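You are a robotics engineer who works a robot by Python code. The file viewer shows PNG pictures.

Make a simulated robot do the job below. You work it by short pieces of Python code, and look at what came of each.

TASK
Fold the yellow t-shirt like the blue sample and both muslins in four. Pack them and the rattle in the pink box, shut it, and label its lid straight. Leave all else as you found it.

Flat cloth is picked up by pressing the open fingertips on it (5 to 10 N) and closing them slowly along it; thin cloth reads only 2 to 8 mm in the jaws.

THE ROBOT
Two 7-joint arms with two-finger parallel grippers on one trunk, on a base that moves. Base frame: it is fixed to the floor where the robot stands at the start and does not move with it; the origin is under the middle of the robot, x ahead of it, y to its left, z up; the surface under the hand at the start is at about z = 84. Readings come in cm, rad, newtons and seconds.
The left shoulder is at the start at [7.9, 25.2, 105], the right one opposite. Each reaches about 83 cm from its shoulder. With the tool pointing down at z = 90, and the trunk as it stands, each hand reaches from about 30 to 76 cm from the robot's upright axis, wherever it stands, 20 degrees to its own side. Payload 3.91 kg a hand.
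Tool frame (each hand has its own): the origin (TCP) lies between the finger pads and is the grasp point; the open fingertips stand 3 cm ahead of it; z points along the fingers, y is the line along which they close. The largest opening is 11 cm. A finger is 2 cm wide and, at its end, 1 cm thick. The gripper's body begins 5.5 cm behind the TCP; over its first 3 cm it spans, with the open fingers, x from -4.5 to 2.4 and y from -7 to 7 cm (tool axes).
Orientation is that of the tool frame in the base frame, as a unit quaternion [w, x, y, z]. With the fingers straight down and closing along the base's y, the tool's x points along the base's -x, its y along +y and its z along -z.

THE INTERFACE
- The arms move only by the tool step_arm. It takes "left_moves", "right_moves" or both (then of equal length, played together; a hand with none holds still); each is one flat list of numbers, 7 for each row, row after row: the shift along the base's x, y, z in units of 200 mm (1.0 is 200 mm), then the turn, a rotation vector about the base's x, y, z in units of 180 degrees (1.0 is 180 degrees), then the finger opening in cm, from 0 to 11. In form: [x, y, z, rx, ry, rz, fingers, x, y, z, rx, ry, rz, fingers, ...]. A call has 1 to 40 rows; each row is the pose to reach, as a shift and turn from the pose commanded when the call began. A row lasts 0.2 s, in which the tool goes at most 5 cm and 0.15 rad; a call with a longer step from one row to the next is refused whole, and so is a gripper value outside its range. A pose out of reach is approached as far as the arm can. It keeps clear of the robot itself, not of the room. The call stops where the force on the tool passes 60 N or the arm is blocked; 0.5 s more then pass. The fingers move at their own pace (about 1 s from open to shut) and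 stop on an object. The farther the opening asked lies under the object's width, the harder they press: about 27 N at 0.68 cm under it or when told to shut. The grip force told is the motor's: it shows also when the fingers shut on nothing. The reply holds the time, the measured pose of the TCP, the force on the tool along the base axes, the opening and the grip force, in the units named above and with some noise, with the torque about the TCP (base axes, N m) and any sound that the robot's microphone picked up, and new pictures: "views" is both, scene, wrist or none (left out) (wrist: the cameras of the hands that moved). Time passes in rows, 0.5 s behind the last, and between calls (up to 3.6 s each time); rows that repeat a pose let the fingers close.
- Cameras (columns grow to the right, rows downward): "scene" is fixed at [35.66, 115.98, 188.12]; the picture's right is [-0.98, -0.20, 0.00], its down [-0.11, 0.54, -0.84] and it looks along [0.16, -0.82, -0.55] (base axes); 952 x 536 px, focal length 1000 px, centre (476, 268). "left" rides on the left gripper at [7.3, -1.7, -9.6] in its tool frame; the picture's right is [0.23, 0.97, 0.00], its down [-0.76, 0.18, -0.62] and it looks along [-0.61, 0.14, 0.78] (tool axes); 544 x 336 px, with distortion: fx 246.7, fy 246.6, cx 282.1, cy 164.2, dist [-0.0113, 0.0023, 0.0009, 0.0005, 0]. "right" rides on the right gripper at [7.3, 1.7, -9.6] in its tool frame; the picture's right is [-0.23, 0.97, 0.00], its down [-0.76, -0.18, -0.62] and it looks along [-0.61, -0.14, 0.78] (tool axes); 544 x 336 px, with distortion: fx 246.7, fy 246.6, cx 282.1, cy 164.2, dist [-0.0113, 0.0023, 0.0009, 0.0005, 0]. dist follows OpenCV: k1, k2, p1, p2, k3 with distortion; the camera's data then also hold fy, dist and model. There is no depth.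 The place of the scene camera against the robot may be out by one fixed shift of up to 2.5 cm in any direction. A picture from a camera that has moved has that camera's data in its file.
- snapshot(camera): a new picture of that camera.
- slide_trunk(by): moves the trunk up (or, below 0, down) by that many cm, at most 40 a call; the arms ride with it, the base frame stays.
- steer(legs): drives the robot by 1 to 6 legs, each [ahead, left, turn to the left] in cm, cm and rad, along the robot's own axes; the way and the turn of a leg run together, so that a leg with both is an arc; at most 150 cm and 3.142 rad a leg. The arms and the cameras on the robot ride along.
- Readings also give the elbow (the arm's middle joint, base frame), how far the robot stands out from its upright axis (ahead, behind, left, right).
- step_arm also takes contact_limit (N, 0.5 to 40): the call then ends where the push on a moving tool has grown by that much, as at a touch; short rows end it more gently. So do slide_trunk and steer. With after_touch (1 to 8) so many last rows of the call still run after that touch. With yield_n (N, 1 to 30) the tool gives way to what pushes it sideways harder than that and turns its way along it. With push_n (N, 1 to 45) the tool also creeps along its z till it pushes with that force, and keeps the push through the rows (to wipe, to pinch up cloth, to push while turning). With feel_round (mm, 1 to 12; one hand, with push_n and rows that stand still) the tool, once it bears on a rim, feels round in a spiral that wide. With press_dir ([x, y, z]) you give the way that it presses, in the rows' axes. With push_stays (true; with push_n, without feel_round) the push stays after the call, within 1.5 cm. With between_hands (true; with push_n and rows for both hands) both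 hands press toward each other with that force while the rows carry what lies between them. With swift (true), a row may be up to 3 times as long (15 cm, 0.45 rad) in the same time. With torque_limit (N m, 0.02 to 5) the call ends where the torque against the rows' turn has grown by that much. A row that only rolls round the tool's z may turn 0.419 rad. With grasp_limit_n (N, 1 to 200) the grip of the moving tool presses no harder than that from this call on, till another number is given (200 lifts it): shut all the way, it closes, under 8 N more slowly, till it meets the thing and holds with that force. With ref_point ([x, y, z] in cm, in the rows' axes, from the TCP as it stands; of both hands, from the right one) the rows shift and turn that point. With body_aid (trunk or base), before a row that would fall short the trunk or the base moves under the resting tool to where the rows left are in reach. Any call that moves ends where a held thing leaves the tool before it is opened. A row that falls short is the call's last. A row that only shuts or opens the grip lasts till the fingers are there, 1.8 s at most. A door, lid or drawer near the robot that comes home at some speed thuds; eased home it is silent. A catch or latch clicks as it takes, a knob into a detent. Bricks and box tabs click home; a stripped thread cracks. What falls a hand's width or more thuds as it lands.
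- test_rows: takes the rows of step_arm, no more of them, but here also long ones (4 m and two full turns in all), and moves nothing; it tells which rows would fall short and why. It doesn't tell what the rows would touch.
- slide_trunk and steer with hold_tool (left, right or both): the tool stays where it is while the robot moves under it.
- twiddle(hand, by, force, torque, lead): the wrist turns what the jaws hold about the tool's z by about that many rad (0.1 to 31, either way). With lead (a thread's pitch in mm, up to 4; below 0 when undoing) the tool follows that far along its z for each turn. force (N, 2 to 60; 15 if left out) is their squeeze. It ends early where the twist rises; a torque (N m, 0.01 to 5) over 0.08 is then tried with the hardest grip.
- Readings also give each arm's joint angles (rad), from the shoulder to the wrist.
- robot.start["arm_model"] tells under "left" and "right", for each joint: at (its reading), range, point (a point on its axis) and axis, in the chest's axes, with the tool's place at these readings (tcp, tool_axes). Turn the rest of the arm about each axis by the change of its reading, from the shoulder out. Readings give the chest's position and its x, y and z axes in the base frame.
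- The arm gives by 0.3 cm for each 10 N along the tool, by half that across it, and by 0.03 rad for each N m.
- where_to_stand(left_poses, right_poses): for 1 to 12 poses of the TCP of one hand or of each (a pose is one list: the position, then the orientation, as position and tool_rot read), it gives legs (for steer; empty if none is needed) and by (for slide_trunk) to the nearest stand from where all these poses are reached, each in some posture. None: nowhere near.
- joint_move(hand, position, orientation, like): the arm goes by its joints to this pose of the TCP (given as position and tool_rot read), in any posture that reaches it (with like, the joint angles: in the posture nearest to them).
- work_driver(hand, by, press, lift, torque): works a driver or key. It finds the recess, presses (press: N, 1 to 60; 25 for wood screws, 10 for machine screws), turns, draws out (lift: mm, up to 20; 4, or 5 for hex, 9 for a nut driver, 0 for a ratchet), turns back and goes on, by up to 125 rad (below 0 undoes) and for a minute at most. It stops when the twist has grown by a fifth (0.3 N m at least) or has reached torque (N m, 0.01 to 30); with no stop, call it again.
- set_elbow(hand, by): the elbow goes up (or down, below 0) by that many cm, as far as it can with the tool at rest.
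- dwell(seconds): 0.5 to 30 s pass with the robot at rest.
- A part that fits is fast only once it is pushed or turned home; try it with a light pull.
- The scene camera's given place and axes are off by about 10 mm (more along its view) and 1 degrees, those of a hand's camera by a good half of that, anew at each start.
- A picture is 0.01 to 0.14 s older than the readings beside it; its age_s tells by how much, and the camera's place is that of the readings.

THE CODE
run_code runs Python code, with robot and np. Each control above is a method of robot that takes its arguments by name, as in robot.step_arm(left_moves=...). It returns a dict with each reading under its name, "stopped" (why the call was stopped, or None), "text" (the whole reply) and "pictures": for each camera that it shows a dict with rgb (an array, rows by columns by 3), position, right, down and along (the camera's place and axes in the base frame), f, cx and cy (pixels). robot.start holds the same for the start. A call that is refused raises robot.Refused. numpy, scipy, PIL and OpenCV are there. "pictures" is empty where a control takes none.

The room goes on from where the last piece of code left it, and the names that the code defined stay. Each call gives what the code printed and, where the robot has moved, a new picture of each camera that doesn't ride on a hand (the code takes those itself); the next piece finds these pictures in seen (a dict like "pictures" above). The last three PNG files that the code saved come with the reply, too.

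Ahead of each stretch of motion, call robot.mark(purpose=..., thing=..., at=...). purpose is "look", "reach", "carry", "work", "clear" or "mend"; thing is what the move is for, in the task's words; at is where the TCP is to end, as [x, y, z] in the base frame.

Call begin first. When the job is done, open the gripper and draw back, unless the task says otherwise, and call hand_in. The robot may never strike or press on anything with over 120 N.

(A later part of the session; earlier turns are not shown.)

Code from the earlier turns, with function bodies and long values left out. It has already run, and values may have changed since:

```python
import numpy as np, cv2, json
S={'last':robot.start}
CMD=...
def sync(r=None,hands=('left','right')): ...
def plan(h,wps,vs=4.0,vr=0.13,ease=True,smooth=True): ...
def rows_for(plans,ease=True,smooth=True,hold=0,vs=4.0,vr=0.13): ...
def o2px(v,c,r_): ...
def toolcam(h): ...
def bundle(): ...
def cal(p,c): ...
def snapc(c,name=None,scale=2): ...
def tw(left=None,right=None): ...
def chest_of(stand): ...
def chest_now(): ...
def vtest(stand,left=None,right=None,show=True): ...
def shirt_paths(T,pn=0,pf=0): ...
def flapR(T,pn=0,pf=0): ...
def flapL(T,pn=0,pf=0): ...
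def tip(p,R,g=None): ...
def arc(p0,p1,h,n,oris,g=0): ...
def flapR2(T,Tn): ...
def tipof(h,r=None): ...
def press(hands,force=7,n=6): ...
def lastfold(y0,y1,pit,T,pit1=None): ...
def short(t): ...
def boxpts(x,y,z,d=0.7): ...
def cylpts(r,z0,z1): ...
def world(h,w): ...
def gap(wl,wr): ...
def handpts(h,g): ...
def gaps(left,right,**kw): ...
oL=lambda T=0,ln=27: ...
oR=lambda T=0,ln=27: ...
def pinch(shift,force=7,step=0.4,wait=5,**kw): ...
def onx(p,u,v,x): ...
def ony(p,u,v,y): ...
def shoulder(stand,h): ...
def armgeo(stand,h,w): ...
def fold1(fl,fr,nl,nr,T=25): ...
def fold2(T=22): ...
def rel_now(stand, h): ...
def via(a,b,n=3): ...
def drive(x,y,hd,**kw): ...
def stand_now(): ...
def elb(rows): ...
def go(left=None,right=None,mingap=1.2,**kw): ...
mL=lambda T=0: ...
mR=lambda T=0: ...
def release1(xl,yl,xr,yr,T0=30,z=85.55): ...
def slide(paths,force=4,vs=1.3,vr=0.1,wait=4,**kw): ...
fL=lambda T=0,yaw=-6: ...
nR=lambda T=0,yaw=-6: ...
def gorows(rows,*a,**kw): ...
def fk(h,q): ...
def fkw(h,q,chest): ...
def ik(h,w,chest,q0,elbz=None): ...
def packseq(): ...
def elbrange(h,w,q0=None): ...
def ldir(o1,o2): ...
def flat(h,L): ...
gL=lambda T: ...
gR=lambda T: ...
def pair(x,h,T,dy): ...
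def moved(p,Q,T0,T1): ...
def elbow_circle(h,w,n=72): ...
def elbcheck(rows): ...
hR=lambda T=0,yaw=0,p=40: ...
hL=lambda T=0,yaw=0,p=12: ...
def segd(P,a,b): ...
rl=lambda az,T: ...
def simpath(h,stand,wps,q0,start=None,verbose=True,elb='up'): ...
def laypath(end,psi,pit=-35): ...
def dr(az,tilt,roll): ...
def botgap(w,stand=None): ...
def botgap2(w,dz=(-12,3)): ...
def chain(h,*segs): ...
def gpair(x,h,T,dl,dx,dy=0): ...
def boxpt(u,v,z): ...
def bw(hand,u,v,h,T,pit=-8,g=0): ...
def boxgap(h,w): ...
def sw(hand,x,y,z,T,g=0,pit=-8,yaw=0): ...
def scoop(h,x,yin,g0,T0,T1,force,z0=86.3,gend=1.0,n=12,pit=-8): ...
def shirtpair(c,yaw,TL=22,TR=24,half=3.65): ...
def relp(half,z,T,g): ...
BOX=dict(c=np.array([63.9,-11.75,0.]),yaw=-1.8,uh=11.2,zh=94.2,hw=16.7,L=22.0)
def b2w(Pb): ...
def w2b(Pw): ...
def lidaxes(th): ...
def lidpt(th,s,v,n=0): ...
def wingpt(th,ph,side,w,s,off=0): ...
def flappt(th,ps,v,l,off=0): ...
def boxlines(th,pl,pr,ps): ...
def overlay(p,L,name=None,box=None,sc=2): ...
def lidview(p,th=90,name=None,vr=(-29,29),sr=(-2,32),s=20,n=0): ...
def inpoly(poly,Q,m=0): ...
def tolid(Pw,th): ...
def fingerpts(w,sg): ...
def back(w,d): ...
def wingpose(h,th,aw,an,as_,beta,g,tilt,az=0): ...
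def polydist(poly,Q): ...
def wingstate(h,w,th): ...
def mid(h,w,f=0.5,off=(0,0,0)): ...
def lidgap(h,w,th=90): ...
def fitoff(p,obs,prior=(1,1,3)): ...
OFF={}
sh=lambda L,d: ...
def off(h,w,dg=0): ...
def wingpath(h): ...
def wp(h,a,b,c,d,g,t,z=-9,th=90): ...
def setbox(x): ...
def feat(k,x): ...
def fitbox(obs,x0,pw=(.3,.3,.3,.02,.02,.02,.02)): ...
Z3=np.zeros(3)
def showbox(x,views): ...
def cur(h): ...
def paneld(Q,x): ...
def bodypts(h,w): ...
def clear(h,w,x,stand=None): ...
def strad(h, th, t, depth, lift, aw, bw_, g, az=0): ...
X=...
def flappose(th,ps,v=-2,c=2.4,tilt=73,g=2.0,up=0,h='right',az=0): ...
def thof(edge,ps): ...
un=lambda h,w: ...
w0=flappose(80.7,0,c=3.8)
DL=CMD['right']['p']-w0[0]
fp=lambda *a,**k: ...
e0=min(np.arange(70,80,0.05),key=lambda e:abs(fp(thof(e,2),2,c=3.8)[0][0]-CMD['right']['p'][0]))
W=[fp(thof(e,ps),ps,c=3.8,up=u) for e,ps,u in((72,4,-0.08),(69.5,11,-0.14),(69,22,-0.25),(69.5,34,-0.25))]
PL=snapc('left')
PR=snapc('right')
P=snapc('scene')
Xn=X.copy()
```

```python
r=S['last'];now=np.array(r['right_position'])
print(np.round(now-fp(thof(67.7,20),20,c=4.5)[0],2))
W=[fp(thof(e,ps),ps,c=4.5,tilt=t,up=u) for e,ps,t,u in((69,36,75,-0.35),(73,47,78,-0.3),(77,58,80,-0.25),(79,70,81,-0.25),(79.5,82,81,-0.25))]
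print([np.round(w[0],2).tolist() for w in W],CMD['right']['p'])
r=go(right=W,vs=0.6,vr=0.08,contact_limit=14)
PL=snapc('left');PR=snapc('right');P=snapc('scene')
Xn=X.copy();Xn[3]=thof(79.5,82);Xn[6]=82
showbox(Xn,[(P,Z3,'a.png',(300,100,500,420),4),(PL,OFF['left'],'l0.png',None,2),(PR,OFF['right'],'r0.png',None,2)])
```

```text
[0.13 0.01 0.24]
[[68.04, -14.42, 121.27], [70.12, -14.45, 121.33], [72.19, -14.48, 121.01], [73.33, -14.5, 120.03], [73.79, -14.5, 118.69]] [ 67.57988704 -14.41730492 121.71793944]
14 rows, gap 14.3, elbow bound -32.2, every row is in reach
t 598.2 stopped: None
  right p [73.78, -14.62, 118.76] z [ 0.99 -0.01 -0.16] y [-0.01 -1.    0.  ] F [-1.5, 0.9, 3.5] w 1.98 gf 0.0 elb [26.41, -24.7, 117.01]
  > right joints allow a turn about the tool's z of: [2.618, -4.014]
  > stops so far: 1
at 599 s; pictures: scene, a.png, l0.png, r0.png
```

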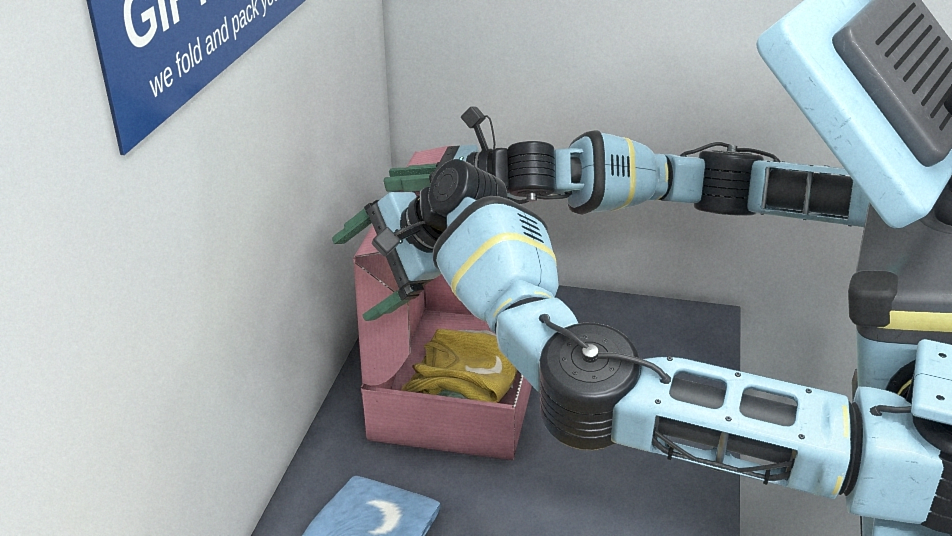

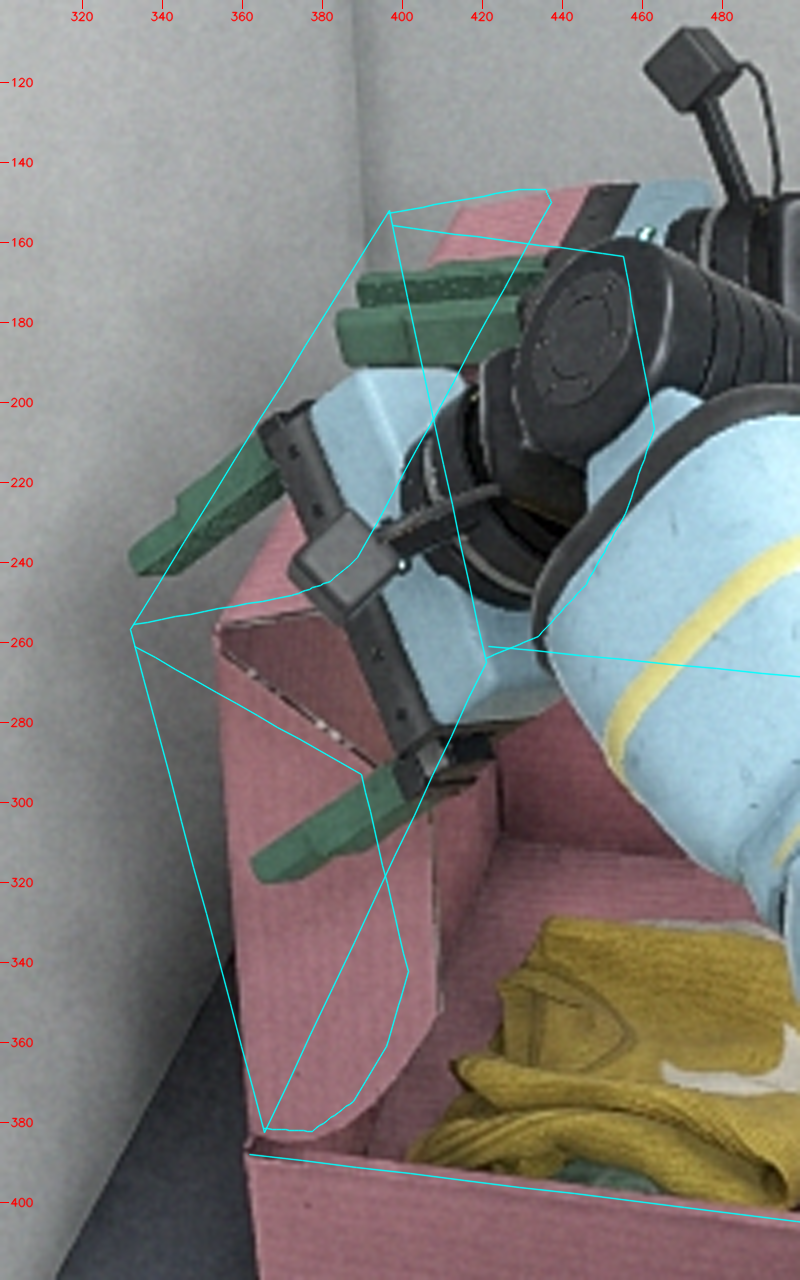

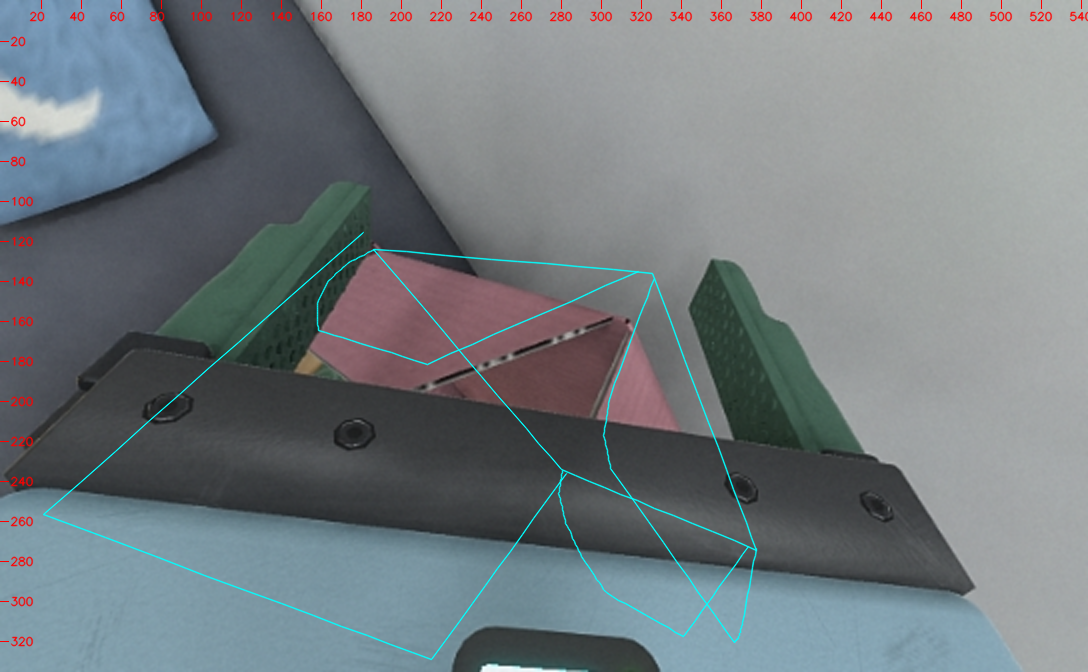

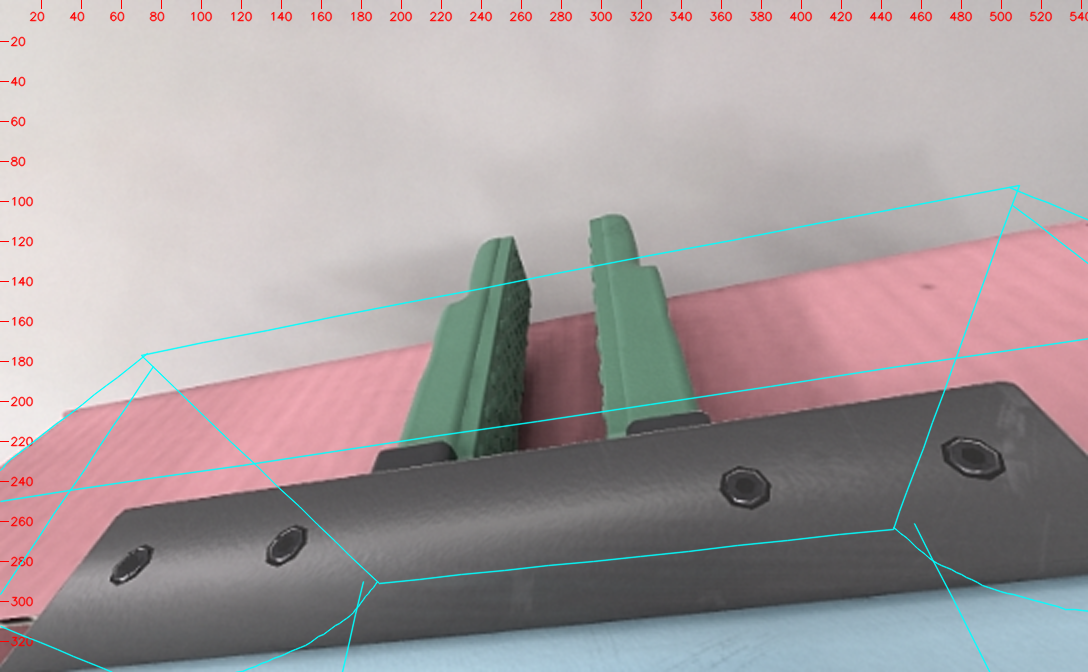

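```python
X=fitbox([(P,Z3,1,[(('b',-11.3,18,94.2),(513.3,407)),(('b',11.4,18,94.2),(361.3,387.7)),(('l',22,16.7),(353.5,258)),(('wl',9.2,9.8),(409,352)),(('l',22,-16.4),(414.5,152))]),
          (PL,OFF['left'],.5,[(('l',22,16.7),(312,159)),(('wl',0,21.3),(305,158))]),
          (PR,OFF['right'],.5,[(('l',22,16.7),(32,205)),(('f',14.2,7.9),(5,309))])],[65.4,-12.6,-0.8,90,68,72,72])
showbox(X,[(P,Z3,'a.png',(300,100,500,420),4),(PL,OFF['left'],'l0.png',None,2),(PR,OFF['right'],'r0.png',None,2)])
w=cur('right');E=flappt(X[3],X[6],-2,7.9,0.15);print('edge in tool',np.round(w[1].inv().apply(E-w[0]),2))
```

```text
[ 65.3 -12.4  -1.   91.3  65.8  72.   95. ] [[-0.6, 0.7], [0.4, 1.0], [-3.3, -0.1], [-0.6, -0.8], [-1.9, 1.4], [-1.2, -0.7], [-1.1, -1.1], [7.3, -1.2], [-0.7, 6.5]]
edge in tool [-4.26 -0.34 -4.11]
at 599 s; pictures: a.png, l0.png, r0.png
```

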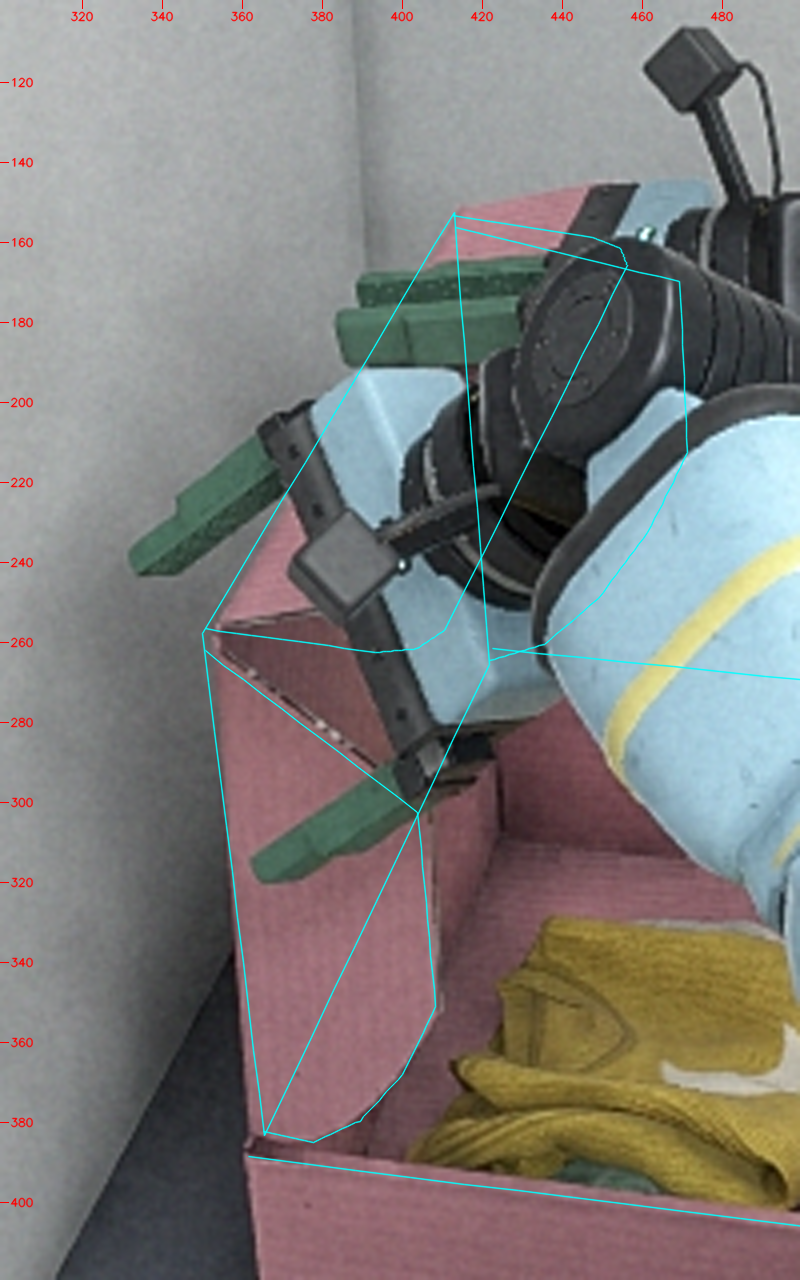

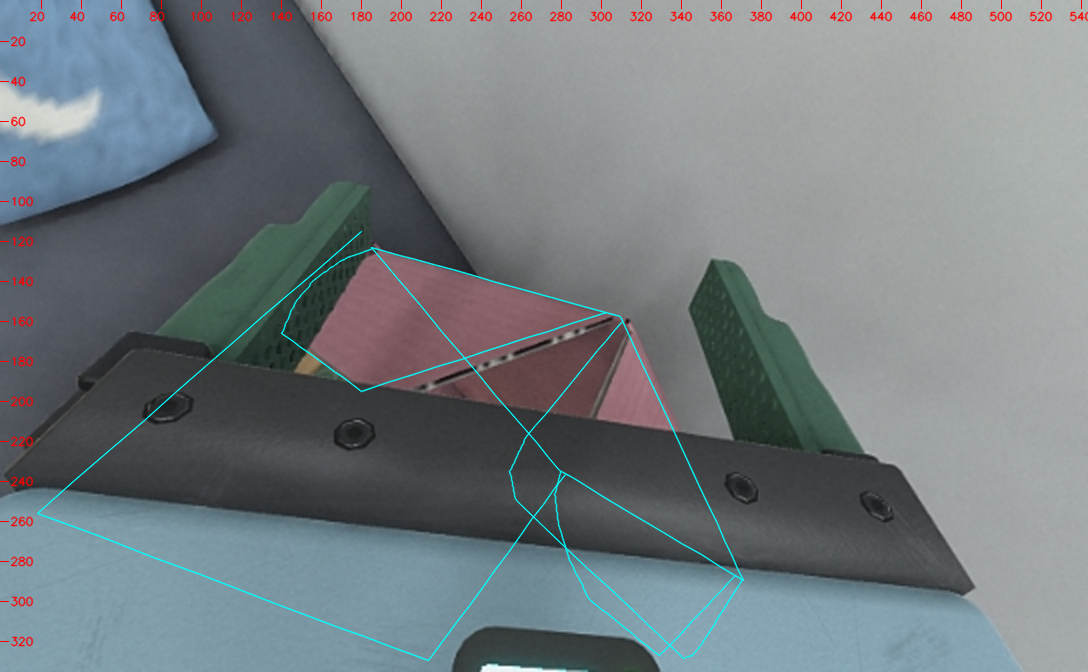

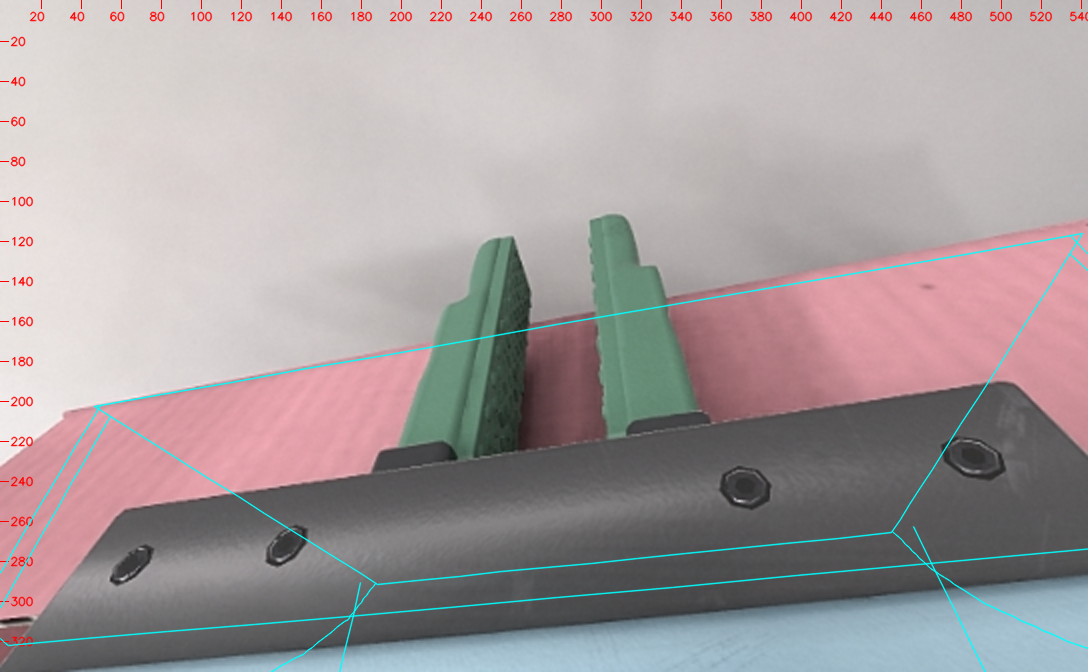

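```python
X=np.array([65.4,-12.6,-0.8,90.5,68,72,73.]);setbox(X)
def fe(th,ps,tilt,c=7.6):
    R=dr(BOX['yaw'],tilt,180);return (flappt(th,ps,-2,7.9,0.1)+R.apply([0.85,0,c-3]),R,2.0)
print(np.round(fe(90.5,73,81,7.45)[0],2),CMD['right']['p'])
W=[fe(92.5,84,86.5),fe(95,94,93),fe(97,103,100)]
rows=rows_for({'right':plan('right',W,0.7,0.06)});elbcheck(rows)
print(simpath('right',stand_now(),W,S['last']['right_joint angles']) and '')
gorows(rows,dry=True)
```

```text
[ 73.79 -14.72 118.81] [ 73.7907396  -14.50140514 118.6932112 ]
right 
  0: low 108 up 118 j5 -2.86 j6 0.52 j7 1.00 e0.8 d57
  1: low 108 up 109 j5 -2.86 j6 0.53 j7 0.10 e1.1 d58
  2: low 107 up 111 j5 -2.86 j6 0.56 j7 -0.94 e0.5 d58
  3: low 107 up 111 j5 -2.77 j6 0.50 j7 -1.04 e0.1 d59
  4: low 107 up 111 j5 -2.60 j6 0.46 j7 -1.23 e0.1 d59
  5: low 107 up 111 j5 -2.40 j6 0.43 j7 -1.46 e0.1 d60
  6: low 108 up 111 j5 -2.29 j6 0.43 j7 -1.59 e0.1 d60
  tip [ 77.4 -14.8 117.8] q [ 1.19 -0.1  -0.01  1.22 -2.86  0.62 -0.29] e 1.6 elb [ 28. -12. 105.] wr [ 55. -14. 119.]
  tip [ 78.1 -14.8 117.6] q [ 1.23 -0.39  0.44  1.18 -2.8   0.53 -0.88] e 0.6 elb [ 29.  -3. 107.] wr [ 56. -14. 116.]
  tip [ 78.7 -14.8 117.5] q [ 1.19 -0.28  0.28  1.09 -2.47  0.34 -1.01] e 0.0 elb [ 28.  -6. 106.] wr [ 57. -14. 114.]

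7 rows, gap 14.5, elbow bound -28.3, right: row 2, 3, 4, 5, 6, 7 (row 2: joint 5 at its end; short by 0.7 cm and 0.07 rad; another posture of the arm reaches the last pose; with body_aid the robot looks for a place from which the rows are in reach)
NOT MOVED
at 599 s; pictures: scene
```

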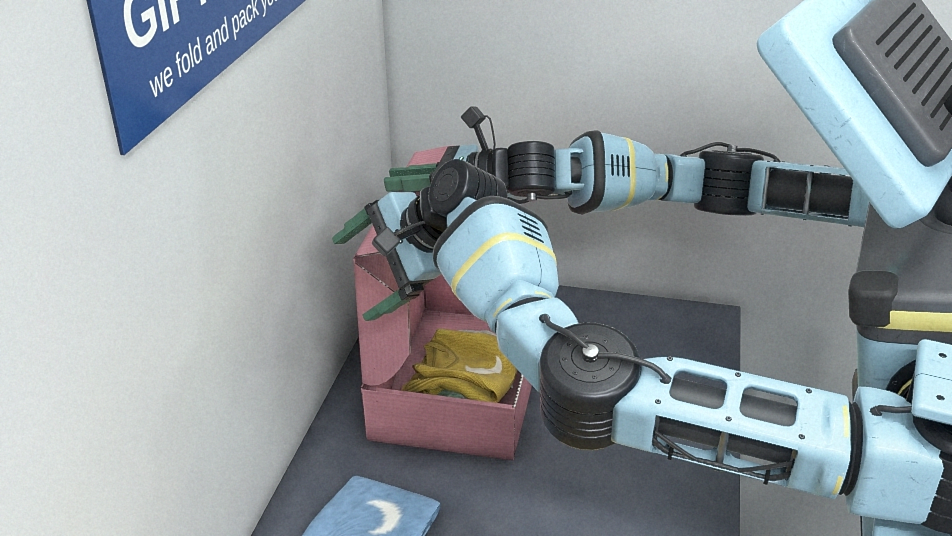

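```python
def ft(th,ps,tilt=68,c=1.6,up=0,v=-2):
    w=flappose(th,ps,v=v,c=c,tilt=tilt,up=up);return (w[0]+[0,0.2,-0.1],w[1],w[2])
W1=[(np.array([73.6,-14.5,122.0]),dr(BOX['yaw'],76,180),2),(np.array([72.6,-14.5,124.8]),dr(BOX['yaw'],71,180),2),ft(86,26,c=1.6,up=0.7)]
print([np.round(w[0],1).tolist() for w in W1])
r=go(right=W1,vs=1.4,vr=0.08)
PL=snapc('left');PR=snapc('right');P=snapc('scene')
Xn=X.copy();Xn[3]=86;Xn[6]=26
showbox(Xn,[(P,Z3,'a.png',(300,100,500,420),4),(PL,OFF['left'],'l0.png',None,2),(PR,np.array([0,0.2,0]),'r0.png',None,2)])
```

```text
[[73.6, -14.5, 122.0], [72.6, -14.5, 124.8], [70.3, -14.5, 125.1]]
8 rows, gap 14.2, elbow bound -29.7, every row is in reach
t 600.7 stopped: None
  right p [70.3, -14.61, 125.0] z [ 0.93 -0.01 -0.38] y [-0.01 -1.   -0.  ] F [-0.1, 0.1, 0.2] w 2.0 gf 0.0 elb [26.0, -26.69, 122.8]
  > right joints allow a turn about the tool's z of: [2.793, -4.538]
  > stops so far: 1
at 601 s; pictures: scene, a.png, l0.png, r0.png
```

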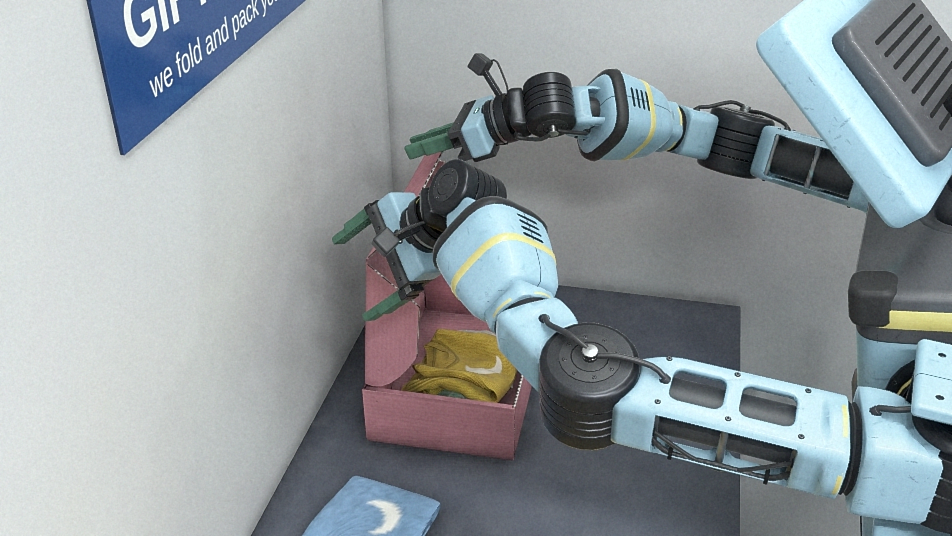

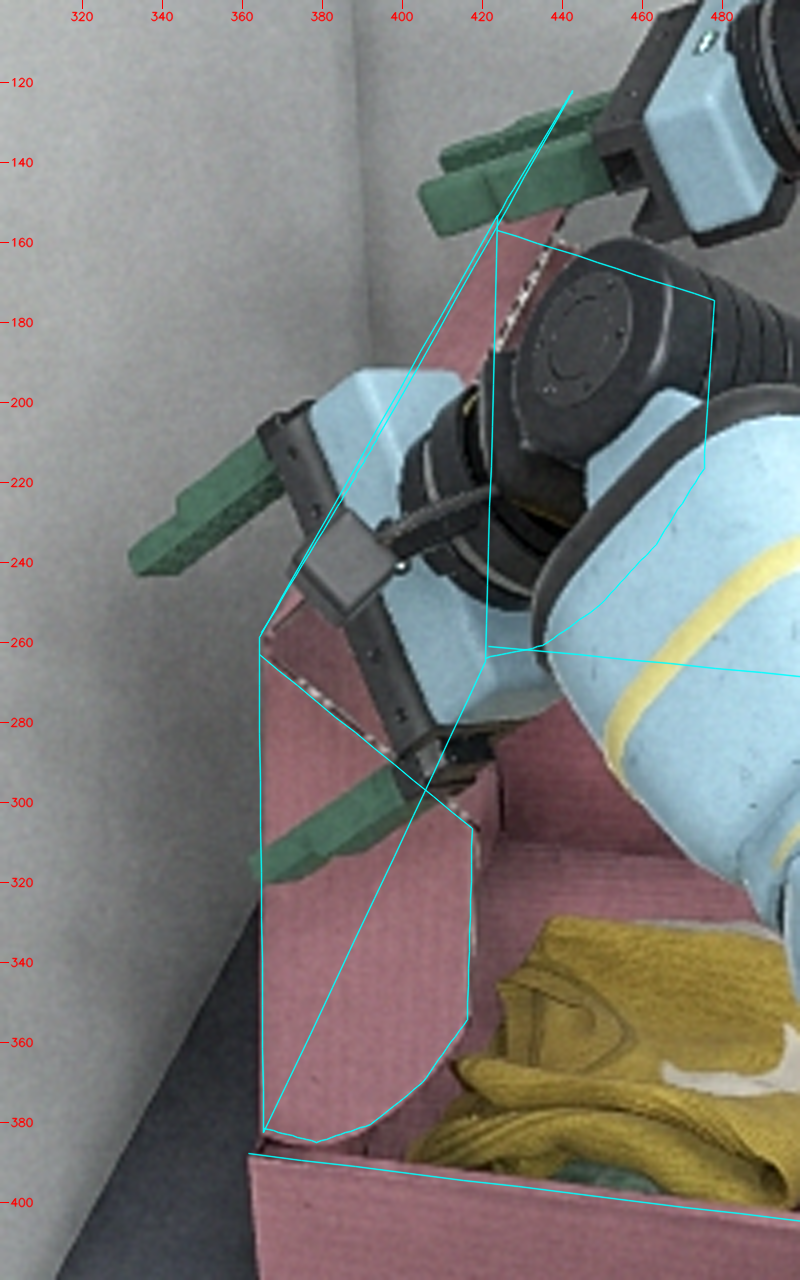

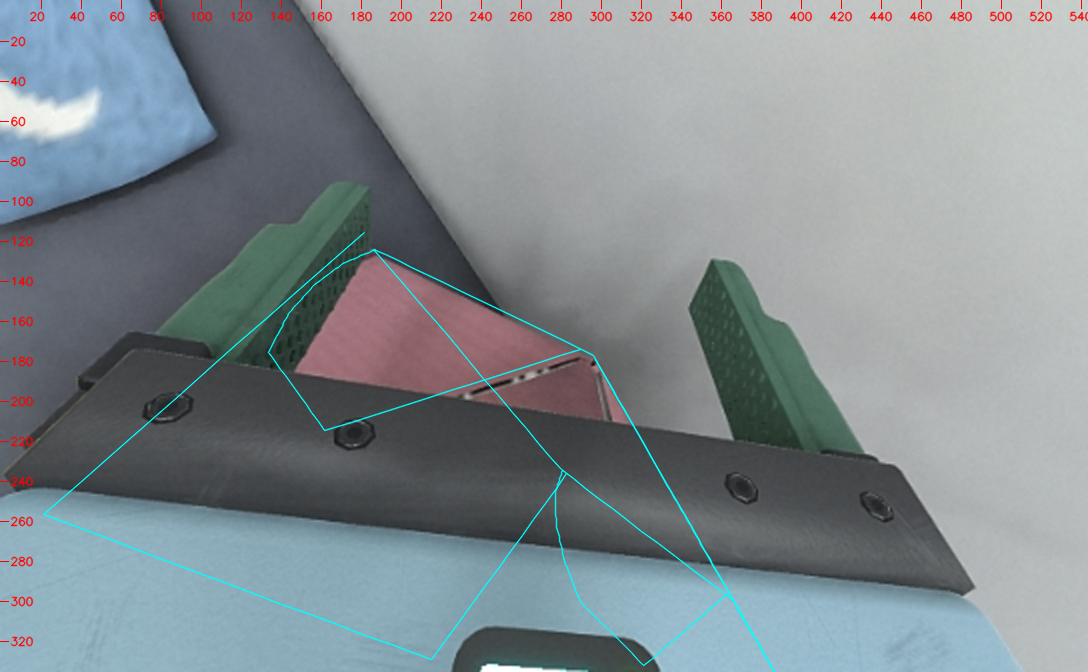

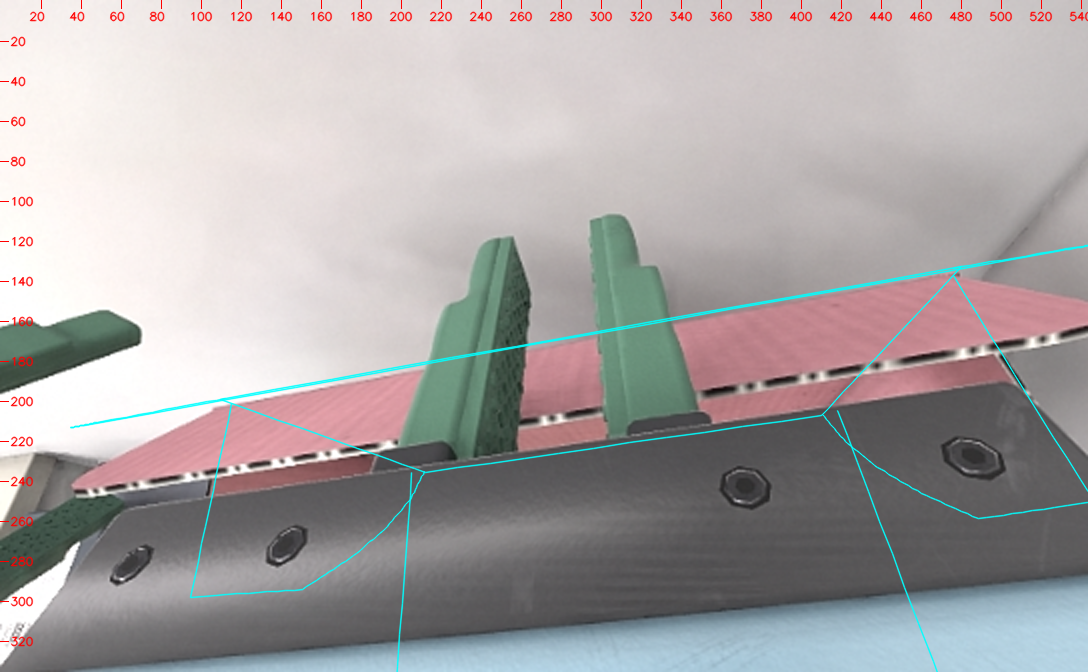

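```python
X=np.array([65.4,-12.6,-0.8,85.3,68,72,44.]);setbox(X)
OFF['right']=np.array([0,0.2,-0.25]);OFF['left']=np.array([-0.35,-0.3,-0.45])
AZ={'right':10,'left':-8}
ST_=[(85,47,-0.3,2.4,-2.6,5.0,10.3,70,44),(85,45,0.0,1.5,-2.8,0.3,9.2,97,44),(77,42,0.1,1.1,-2.8,0.2,9.2,98,52),(67,36,0.4,1.1,-2.8,0.2,9.2,98,52),(59,20,1.1,1.15,-2.8,0.8,9.0,93,48),(52,2,2.2,1.15,-2.8,1.8,8.8,90,44)]
SP={h:[strad(h,*t[:7],AZ[h]) for t in ST_] for h in AZ}
for h in SP:
    for t,w in zip(ST_,SP[h]): print(h,t[0],np.round(w[0],1),clear(h,w,(t[0],t[7],t[7],t[8])),wingstate(h,w,t[0]).split('|')[0])
x0=tuple(X[3:7])
s0=SP['right'][0]
Wr=[mid('right',off('right',s0),.45,(-0.3,-1.5,3.6)),(off('right',s0)[0]+[-1.2,-0.8,3.2],s0[1],s0[2]),off('right',s0)]
Wl=[off('left',SP['left'][0])]
rows=rows_for({'left':plan('left',Wl,2.5,0.12),'right':plan('right',Wr,2.5,0.12)})
for h in rows:
    for w in rows[h]: print(h,np.round(w[0],1),clear(h,un(h,w),x0))
gorows(rows,dry=True)
```

```text
right 85 [ 70.4 -30.2 117.1] A[lid 1.4 flap 0.9] B[wr 1.5] body[flap 0.7] y-38.5 x76.3 d58.5 eb-31.3 B phi>=57 at r7.3 s18.7 (n=47) 
right 85 [ 69.9 -27.7 115.6] A[lid 0.7 wr 2.6 flap 0.6] B[wr 0.0] body[flap 0.4] y-36.9 x75.9 d57.6 eb-31.1 B phi>=100 at r7.8 s18.3 (n=337) 
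right 77 [ 66.7 -27.6 114.4] A[lid 0.3 wr 2.3 flap 0.3] B[wr 0.0] body[flap 0.3] y-36.7 x72.5 d53.5 eb-34.4 B phi>=101 at r8.2 s18.3 (n=305) 
right 67 [ 63.4 -27.5 112.7] A[lid 0.3 wr 2.2 flap 0.3] B[wr 0.0] body[flap 0.3] y-36.6 x69.0 d49.6 eb-36.7 B phi>=99 at r7.8 s18.3 (n=184) 
right 59 [ 61.2 -27.8 111.7] A[lid 0.3 wr 2.1 flap 0.3] B[wr 0.1] body[flap 0.4] y-37.0 x67.1 d49.1 eb-37.2 B phi>=94 at r7.4 s18.6 (n=10) 
right 52 [ 59.7 -28.4 110.3] A[lid 0.2 wr 2.1 flap 0.2] B[wr 1.5 flap 2.7] body[flap 0.5] y-37.8 x65.8 d50.4 eb-36.9 B free 
left 85 [ 71.6   5.5 116.5] A[lid 1.4 flap 0.9] B[wl 1.8] body[flap 1.0] y16.8 x76.8 d56.4 eb10.6 B phi>=55 at r7.4 s18.6 (n=237) 
left 85 [ 70.6   3.1 115.4] A[lid 0.7 wl 2.5 flap 0.6] B[wl 0.0] body[flap 0.6] y15.1 x76.4 d57.4 eb10.4 B phi>=100 at r5.6 s16.2 (n=400) 
left 77 [ 67.5   3.1 114.1] A[lid 0.3 wl 2.2 flap 0.3] B[wl 0.0] body[flap 0.8] y15.2 x73.1 d54.0 eb8.6 B phi>=100 at r6.2 s16.1 (n=374) 
left 67 [ 64.2   3.2 112.5] A[lid 0.3 wl 2.2 flap 0.3] B[wl 0.0] body[flap 0.6] y15.3 x69.6 d50.9 eb7.5 B phi>=99 at r6.6 s16.6 (n=326) 
left 59 [ 62.    3.5 111.4] A[lid 0.3 wl 2.1 flap 0.3] B[wl 0.0] body[flap 0.5] y15.5 x67.6 d50.3 eb7.3 B phi>=94 at r7.1 s18.0 (n=103) 
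left 52 [ 60.5   3.9 110. ] A[lid 0.2 wl 2.0 flap 0.2] B[wl 0.9] body[flap 0.7] y15.6 x66.3 d51.0 eb7.5 B free 
left [ 72.4   9.5 118.4] A[] B[] body[] y21.3 x78.4 d56.4 eb12.1
left [ 72.3   9.  118.1] A[] B[] body[] y20.8 x78.2 d56.4 eb11.9
left [ 72.2   8.5 117.8] A[] B[] body[] y20.2 x78.0 d56.4 eb11.7
left [ 72.    8.  117.6] A[flap 2.9] B[] body[flap 2.8] y19.7 x77.9 d56.4 eb11.5
left [ 71.9   7.5 117.3] A[lid 2.7 flap 2.5] B[] body[flap 2.3] y19.2 x77.7 d56.4 eb11.3
left [ 71.7   7.  117. ] A[lid 2.4 flap 2.2] B[] body[flap 1.9] y18.6 x77.5 d56.4 eb11.1
left [ 71.6   6.5 116.7] A[lid 2.1 flap 1.8] B[wl 2.8] body[flap 1.6] y18.1 x77.3 d56.4 eb11.0
left [ 71.4   6.  116.5] A[lid 1.8 flap 1.4] B[wl 2.3] body[flap 1.2] y17.6 x77.1 d56.4 eb10.8
left [ 71.3   5.5 116.2] A[lid 1.5 flap 1.0] B[wl 1.8] body[flap 1.1] y17.0 x76.9 d56.4 eb10.7
left [ 71.2   5.2 116.1] A[lid 1.3 flap 0.8] B[wl 1.6] body[flap 1.1] y16.8 x76.8 d56.4 eb10.6
right [ 70.2 -15.8 125.1] A[] B[flap 3.0] body[] y-21.5 x73.5 d53.5 eb-30.1
right [ 70.2 -18.3 125.1] A[] B[flap 2.6] body[] y-24.0 x73.6 d54.1 eb-30.6
right [ 70.1 -20.7 125. ] A[] B[flap 2.1] body[] y-26.4 x73.8 d54.7 eb-31.1
right [ 70. -23. 125.] A[] B[flap 1.4] body[] y-29.2 x74.0 d55.4 eb-31.3
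right [ 69.8 -25.4 124.5] A[] B[flap 1.1] body[] y-32.3 x74.2 d56.2 eb-31.7
right [ 69.5 -27.9 123.4] A[] B[flap 2.3] body[] y-35.4 x74.4 d56.9 eb-32.1
right [ 69.3 -29.9 121.8] A[] B[] body[] y-38.0 x74.7 d57.5 eb-32.3
right [ 69.2 -30.8 120.2] A[flap 2.6] B[] body[] y-39.3 x75.1 d58.0 eb-32.2
right [ 69.8 -30.4 118.1] A[lid 2.4 flap 1.4] B[wr 2.5] body[flap 2.0] y-39.0 x75.8 d58.2 eb-31.8
right [ 70.4 -30.  116.9] A[lid 1.3 flap 0.8] B[wr 1.7] body[flap 0.7] y-38.5 x76.3 d58.5 eb-31.3
10 rows, gap 15.5, elbow bound -32.3, every row is in reach
NOT MOVED
at 601 s; pictures: scene
```

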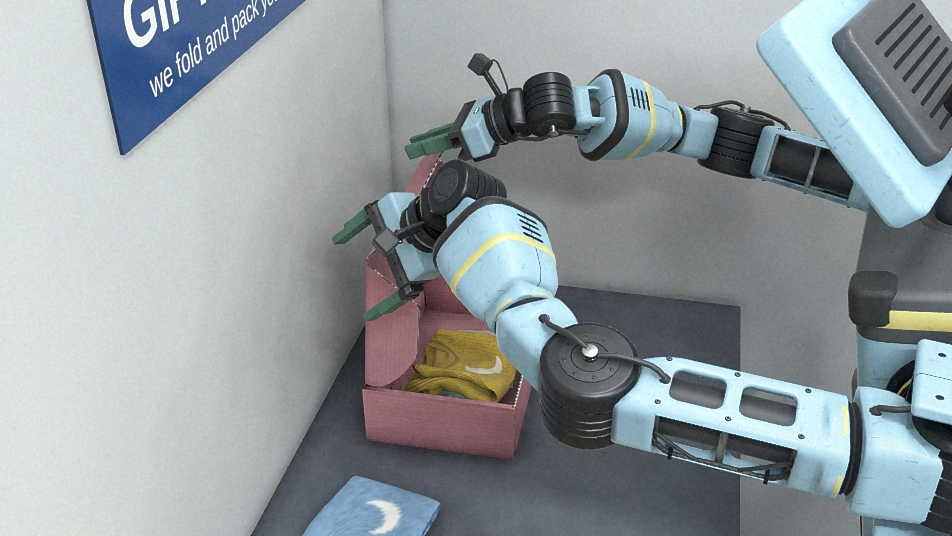

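```python
for w in SP['right']:
    c,d=elbow_circle('right',off('right',w));i=np.argmin(c[:,1]);print(np.round(c[i],1),round(d,1))
print(S['last']['right_elbow'],np.round(elbow_circle('right',(CMD['right']['p'],CMD['right']['R']))[0][:,1].min(),1))
robot.mark(purpose='reach',thing="pink box, lid's corners",at=[float(x) for x in off('right',s0)[0]])
r=gorows(rows)
PL=snapc('left');PR=snapc('right');P=snapc('scene')
showbox(X,[(P,Z3,'a.png',(300,100,520,420),4),(PL,OFF['left'],'l0.png',None,2),(PR,OFF['right'],'r0.png',None,2)])
```

```text
[ 24.9 -28.1 126.4] 60.7
[ 24.9 -28.1 125.9] 59.9
[ 21.5 -32.1 124.6] 55.7
[ 18.4 -34.8 123.1] 51.9
[ 17.7 -35.3 123.7] 51.3
[ 18.2 -34.9 124.4] 52.6
[26.0, -26.69, 122.8] -27.6
10 rows, gap 15.5, elbow bound -32.3, every row is in reach
t 603.2 stopped: None
  left p [71.13, 5.29, 116.06] z [ 0.78 -0.12 -0.62] y [ 0.39 -0.67  0.63] F [0.7, 0.3, -0.4] w 10.1 gf 0.3 elb [41.49, 34.28, 123.9]
  right p [70.46, -30.13, 116.73] z [ 0.78 -0.14 -0.61] y [-0.54 -0.66 -0.52] F [-0.5, 0.0, -0.3] w 10.2 gf 0.1 elb [25.7, -26.89, 121.4]
  > left joints allow a turn about the tool's z of: [5.236, -1.222]
  > right joints allow a turn about the tool's z of: [2.269, -4.189]
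  > stops so far: 1
at 603 s; pictures: scene, a.png, l0.png, r0.png
```

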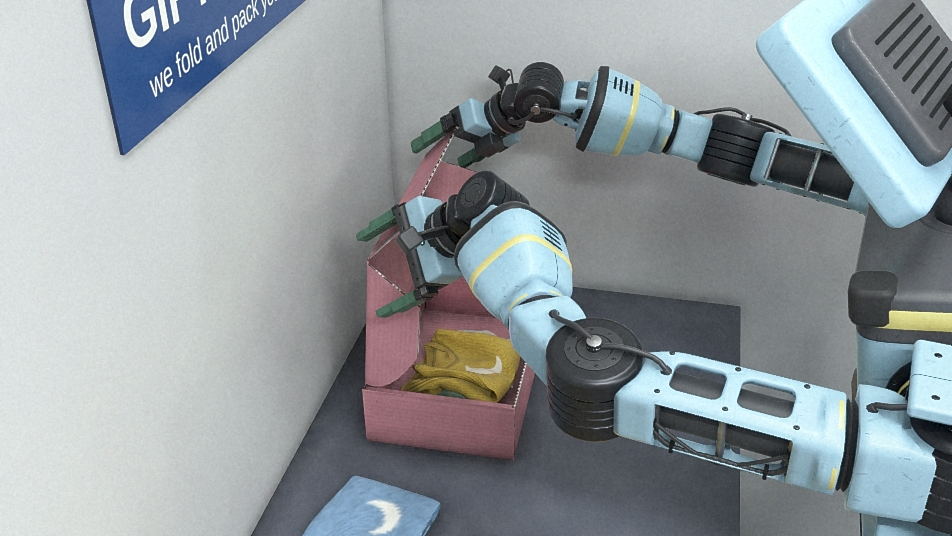

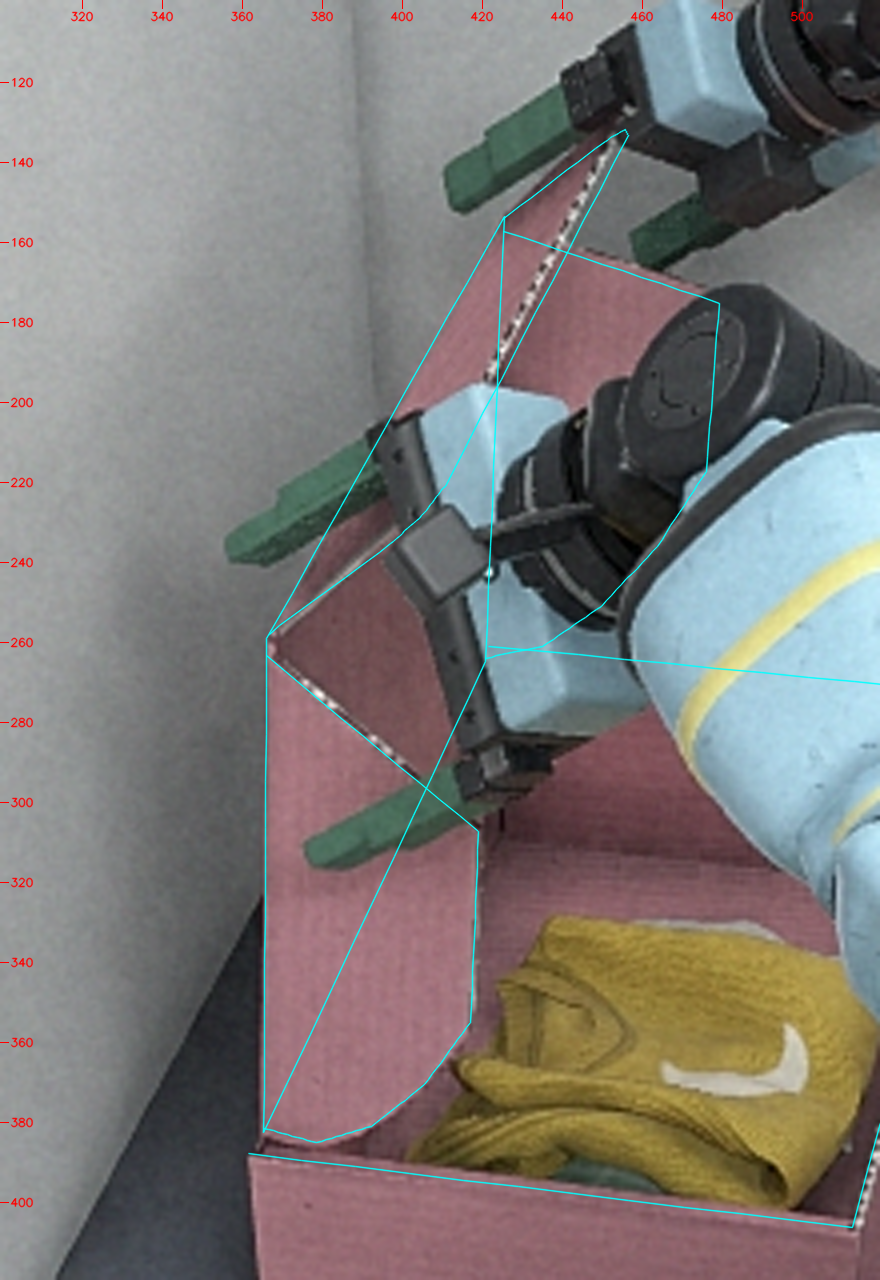

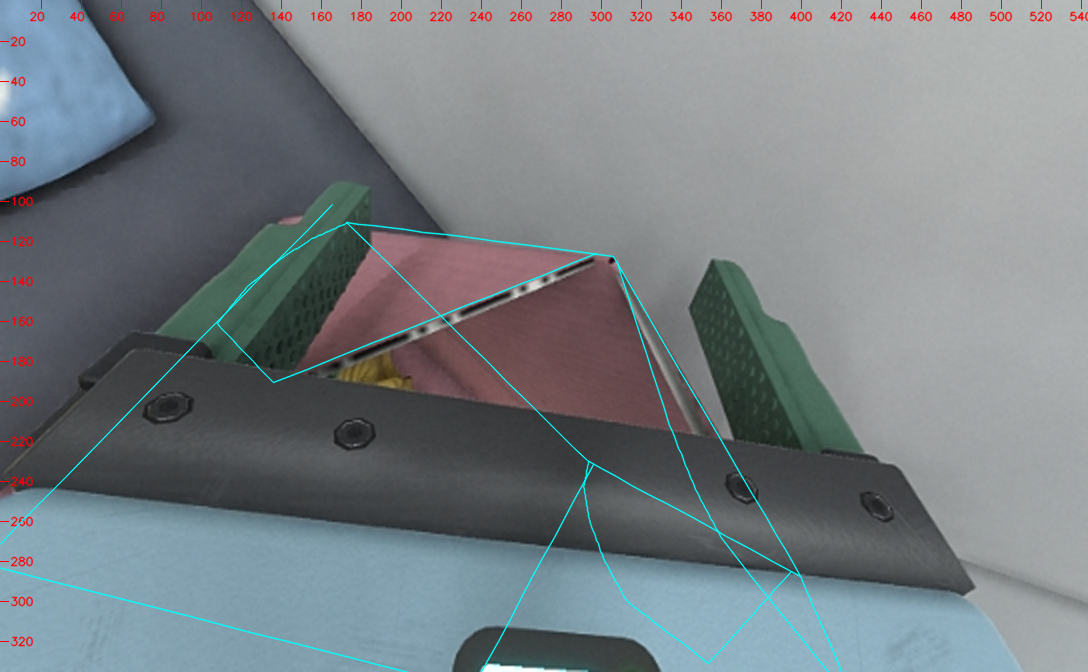

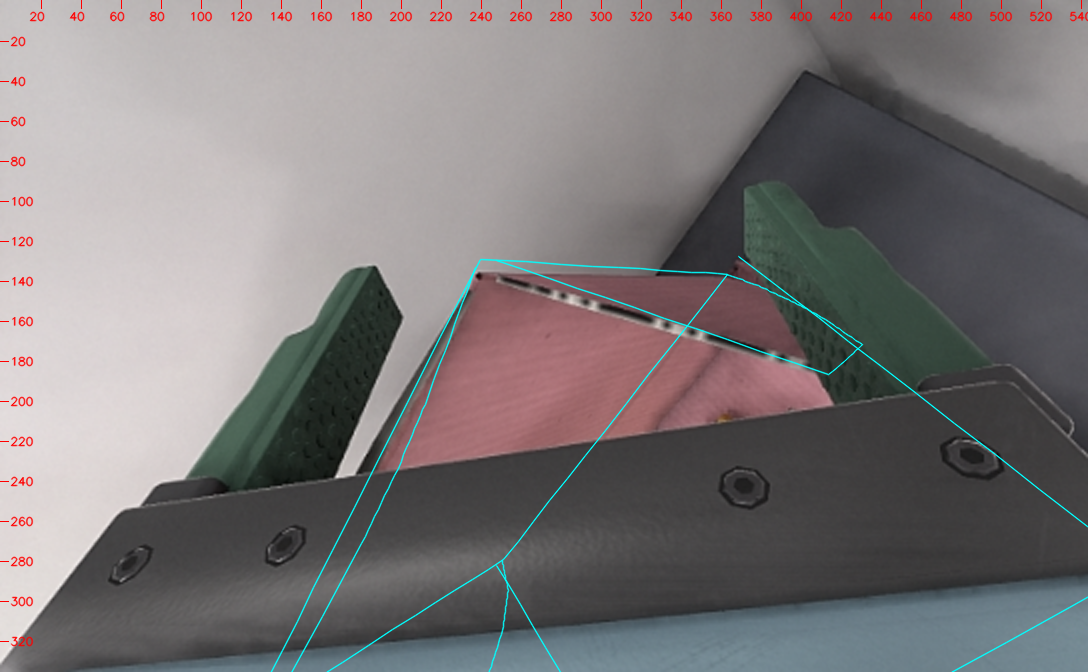

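```python
OFF['right']=np.array([-0.05,0.4,-0.35])
AZ={'right':6,'left':-6}
SP={h:[strad(h,*t[:7],AZ[h]) for t in ST_] for h in AZ}
robot.mark(purpose='work',thing="pink box, lid",at=[float(x) for x in off('right',SP['right'][-1])[0]])
W={h:[off(h,strad(h,85,46.5,-0.1,1.9,-2.6,2.8,10,AZ[h])),off(h,strad(h,85,46,0.0,1.6,-2.8,0.3,9.3,AZ[h]))] for h in AZ}
r=go(left=W['left'],right=W['right'],vs=1.0,vr=0.07)
PL=snapc('left');PR=snapc('right');P=snapc('scene')
Xn=X.copy();Xn[4:6]=100
showbox(Xn,[(P,Z3,'a.png',(300,100,520,420),4),(PL,OFF['left'],'l0.png',None,2),(PR,OFF['right'],'r0.png',None,2)])
```

```text
8 rows, gap 20.0, elbow bound -31.8, every row is in reach
t 605.2 stopped: None
  left p [70.12, 2.8, 114.9] z [ 0.77 -0.09 -0.63] y [ 0.58 -0.31  0.75] F [-0.5, 1.7, -0.2] w 9.32 gf 0.9 elb [40.62, 31.19, 122.52]
  right p [69.94, -27.69, 115.1] z [ 0.78 -0.08 -0.62] y [-0.62 -0.29 -0.73] F [0.3, -2.9, 2.4] w 9.4 gf 0.4 elb [25.42, -27.0, 119.29]
  > left joints allow a turn about the tool's z of: [5.585, -0.698]
  > right joints allow a turn about the tool's z of: [1.92, -4.538]
  > stops so far: 1
at 605 s; pictures: scene, a.png, l0.png, r0.png
```

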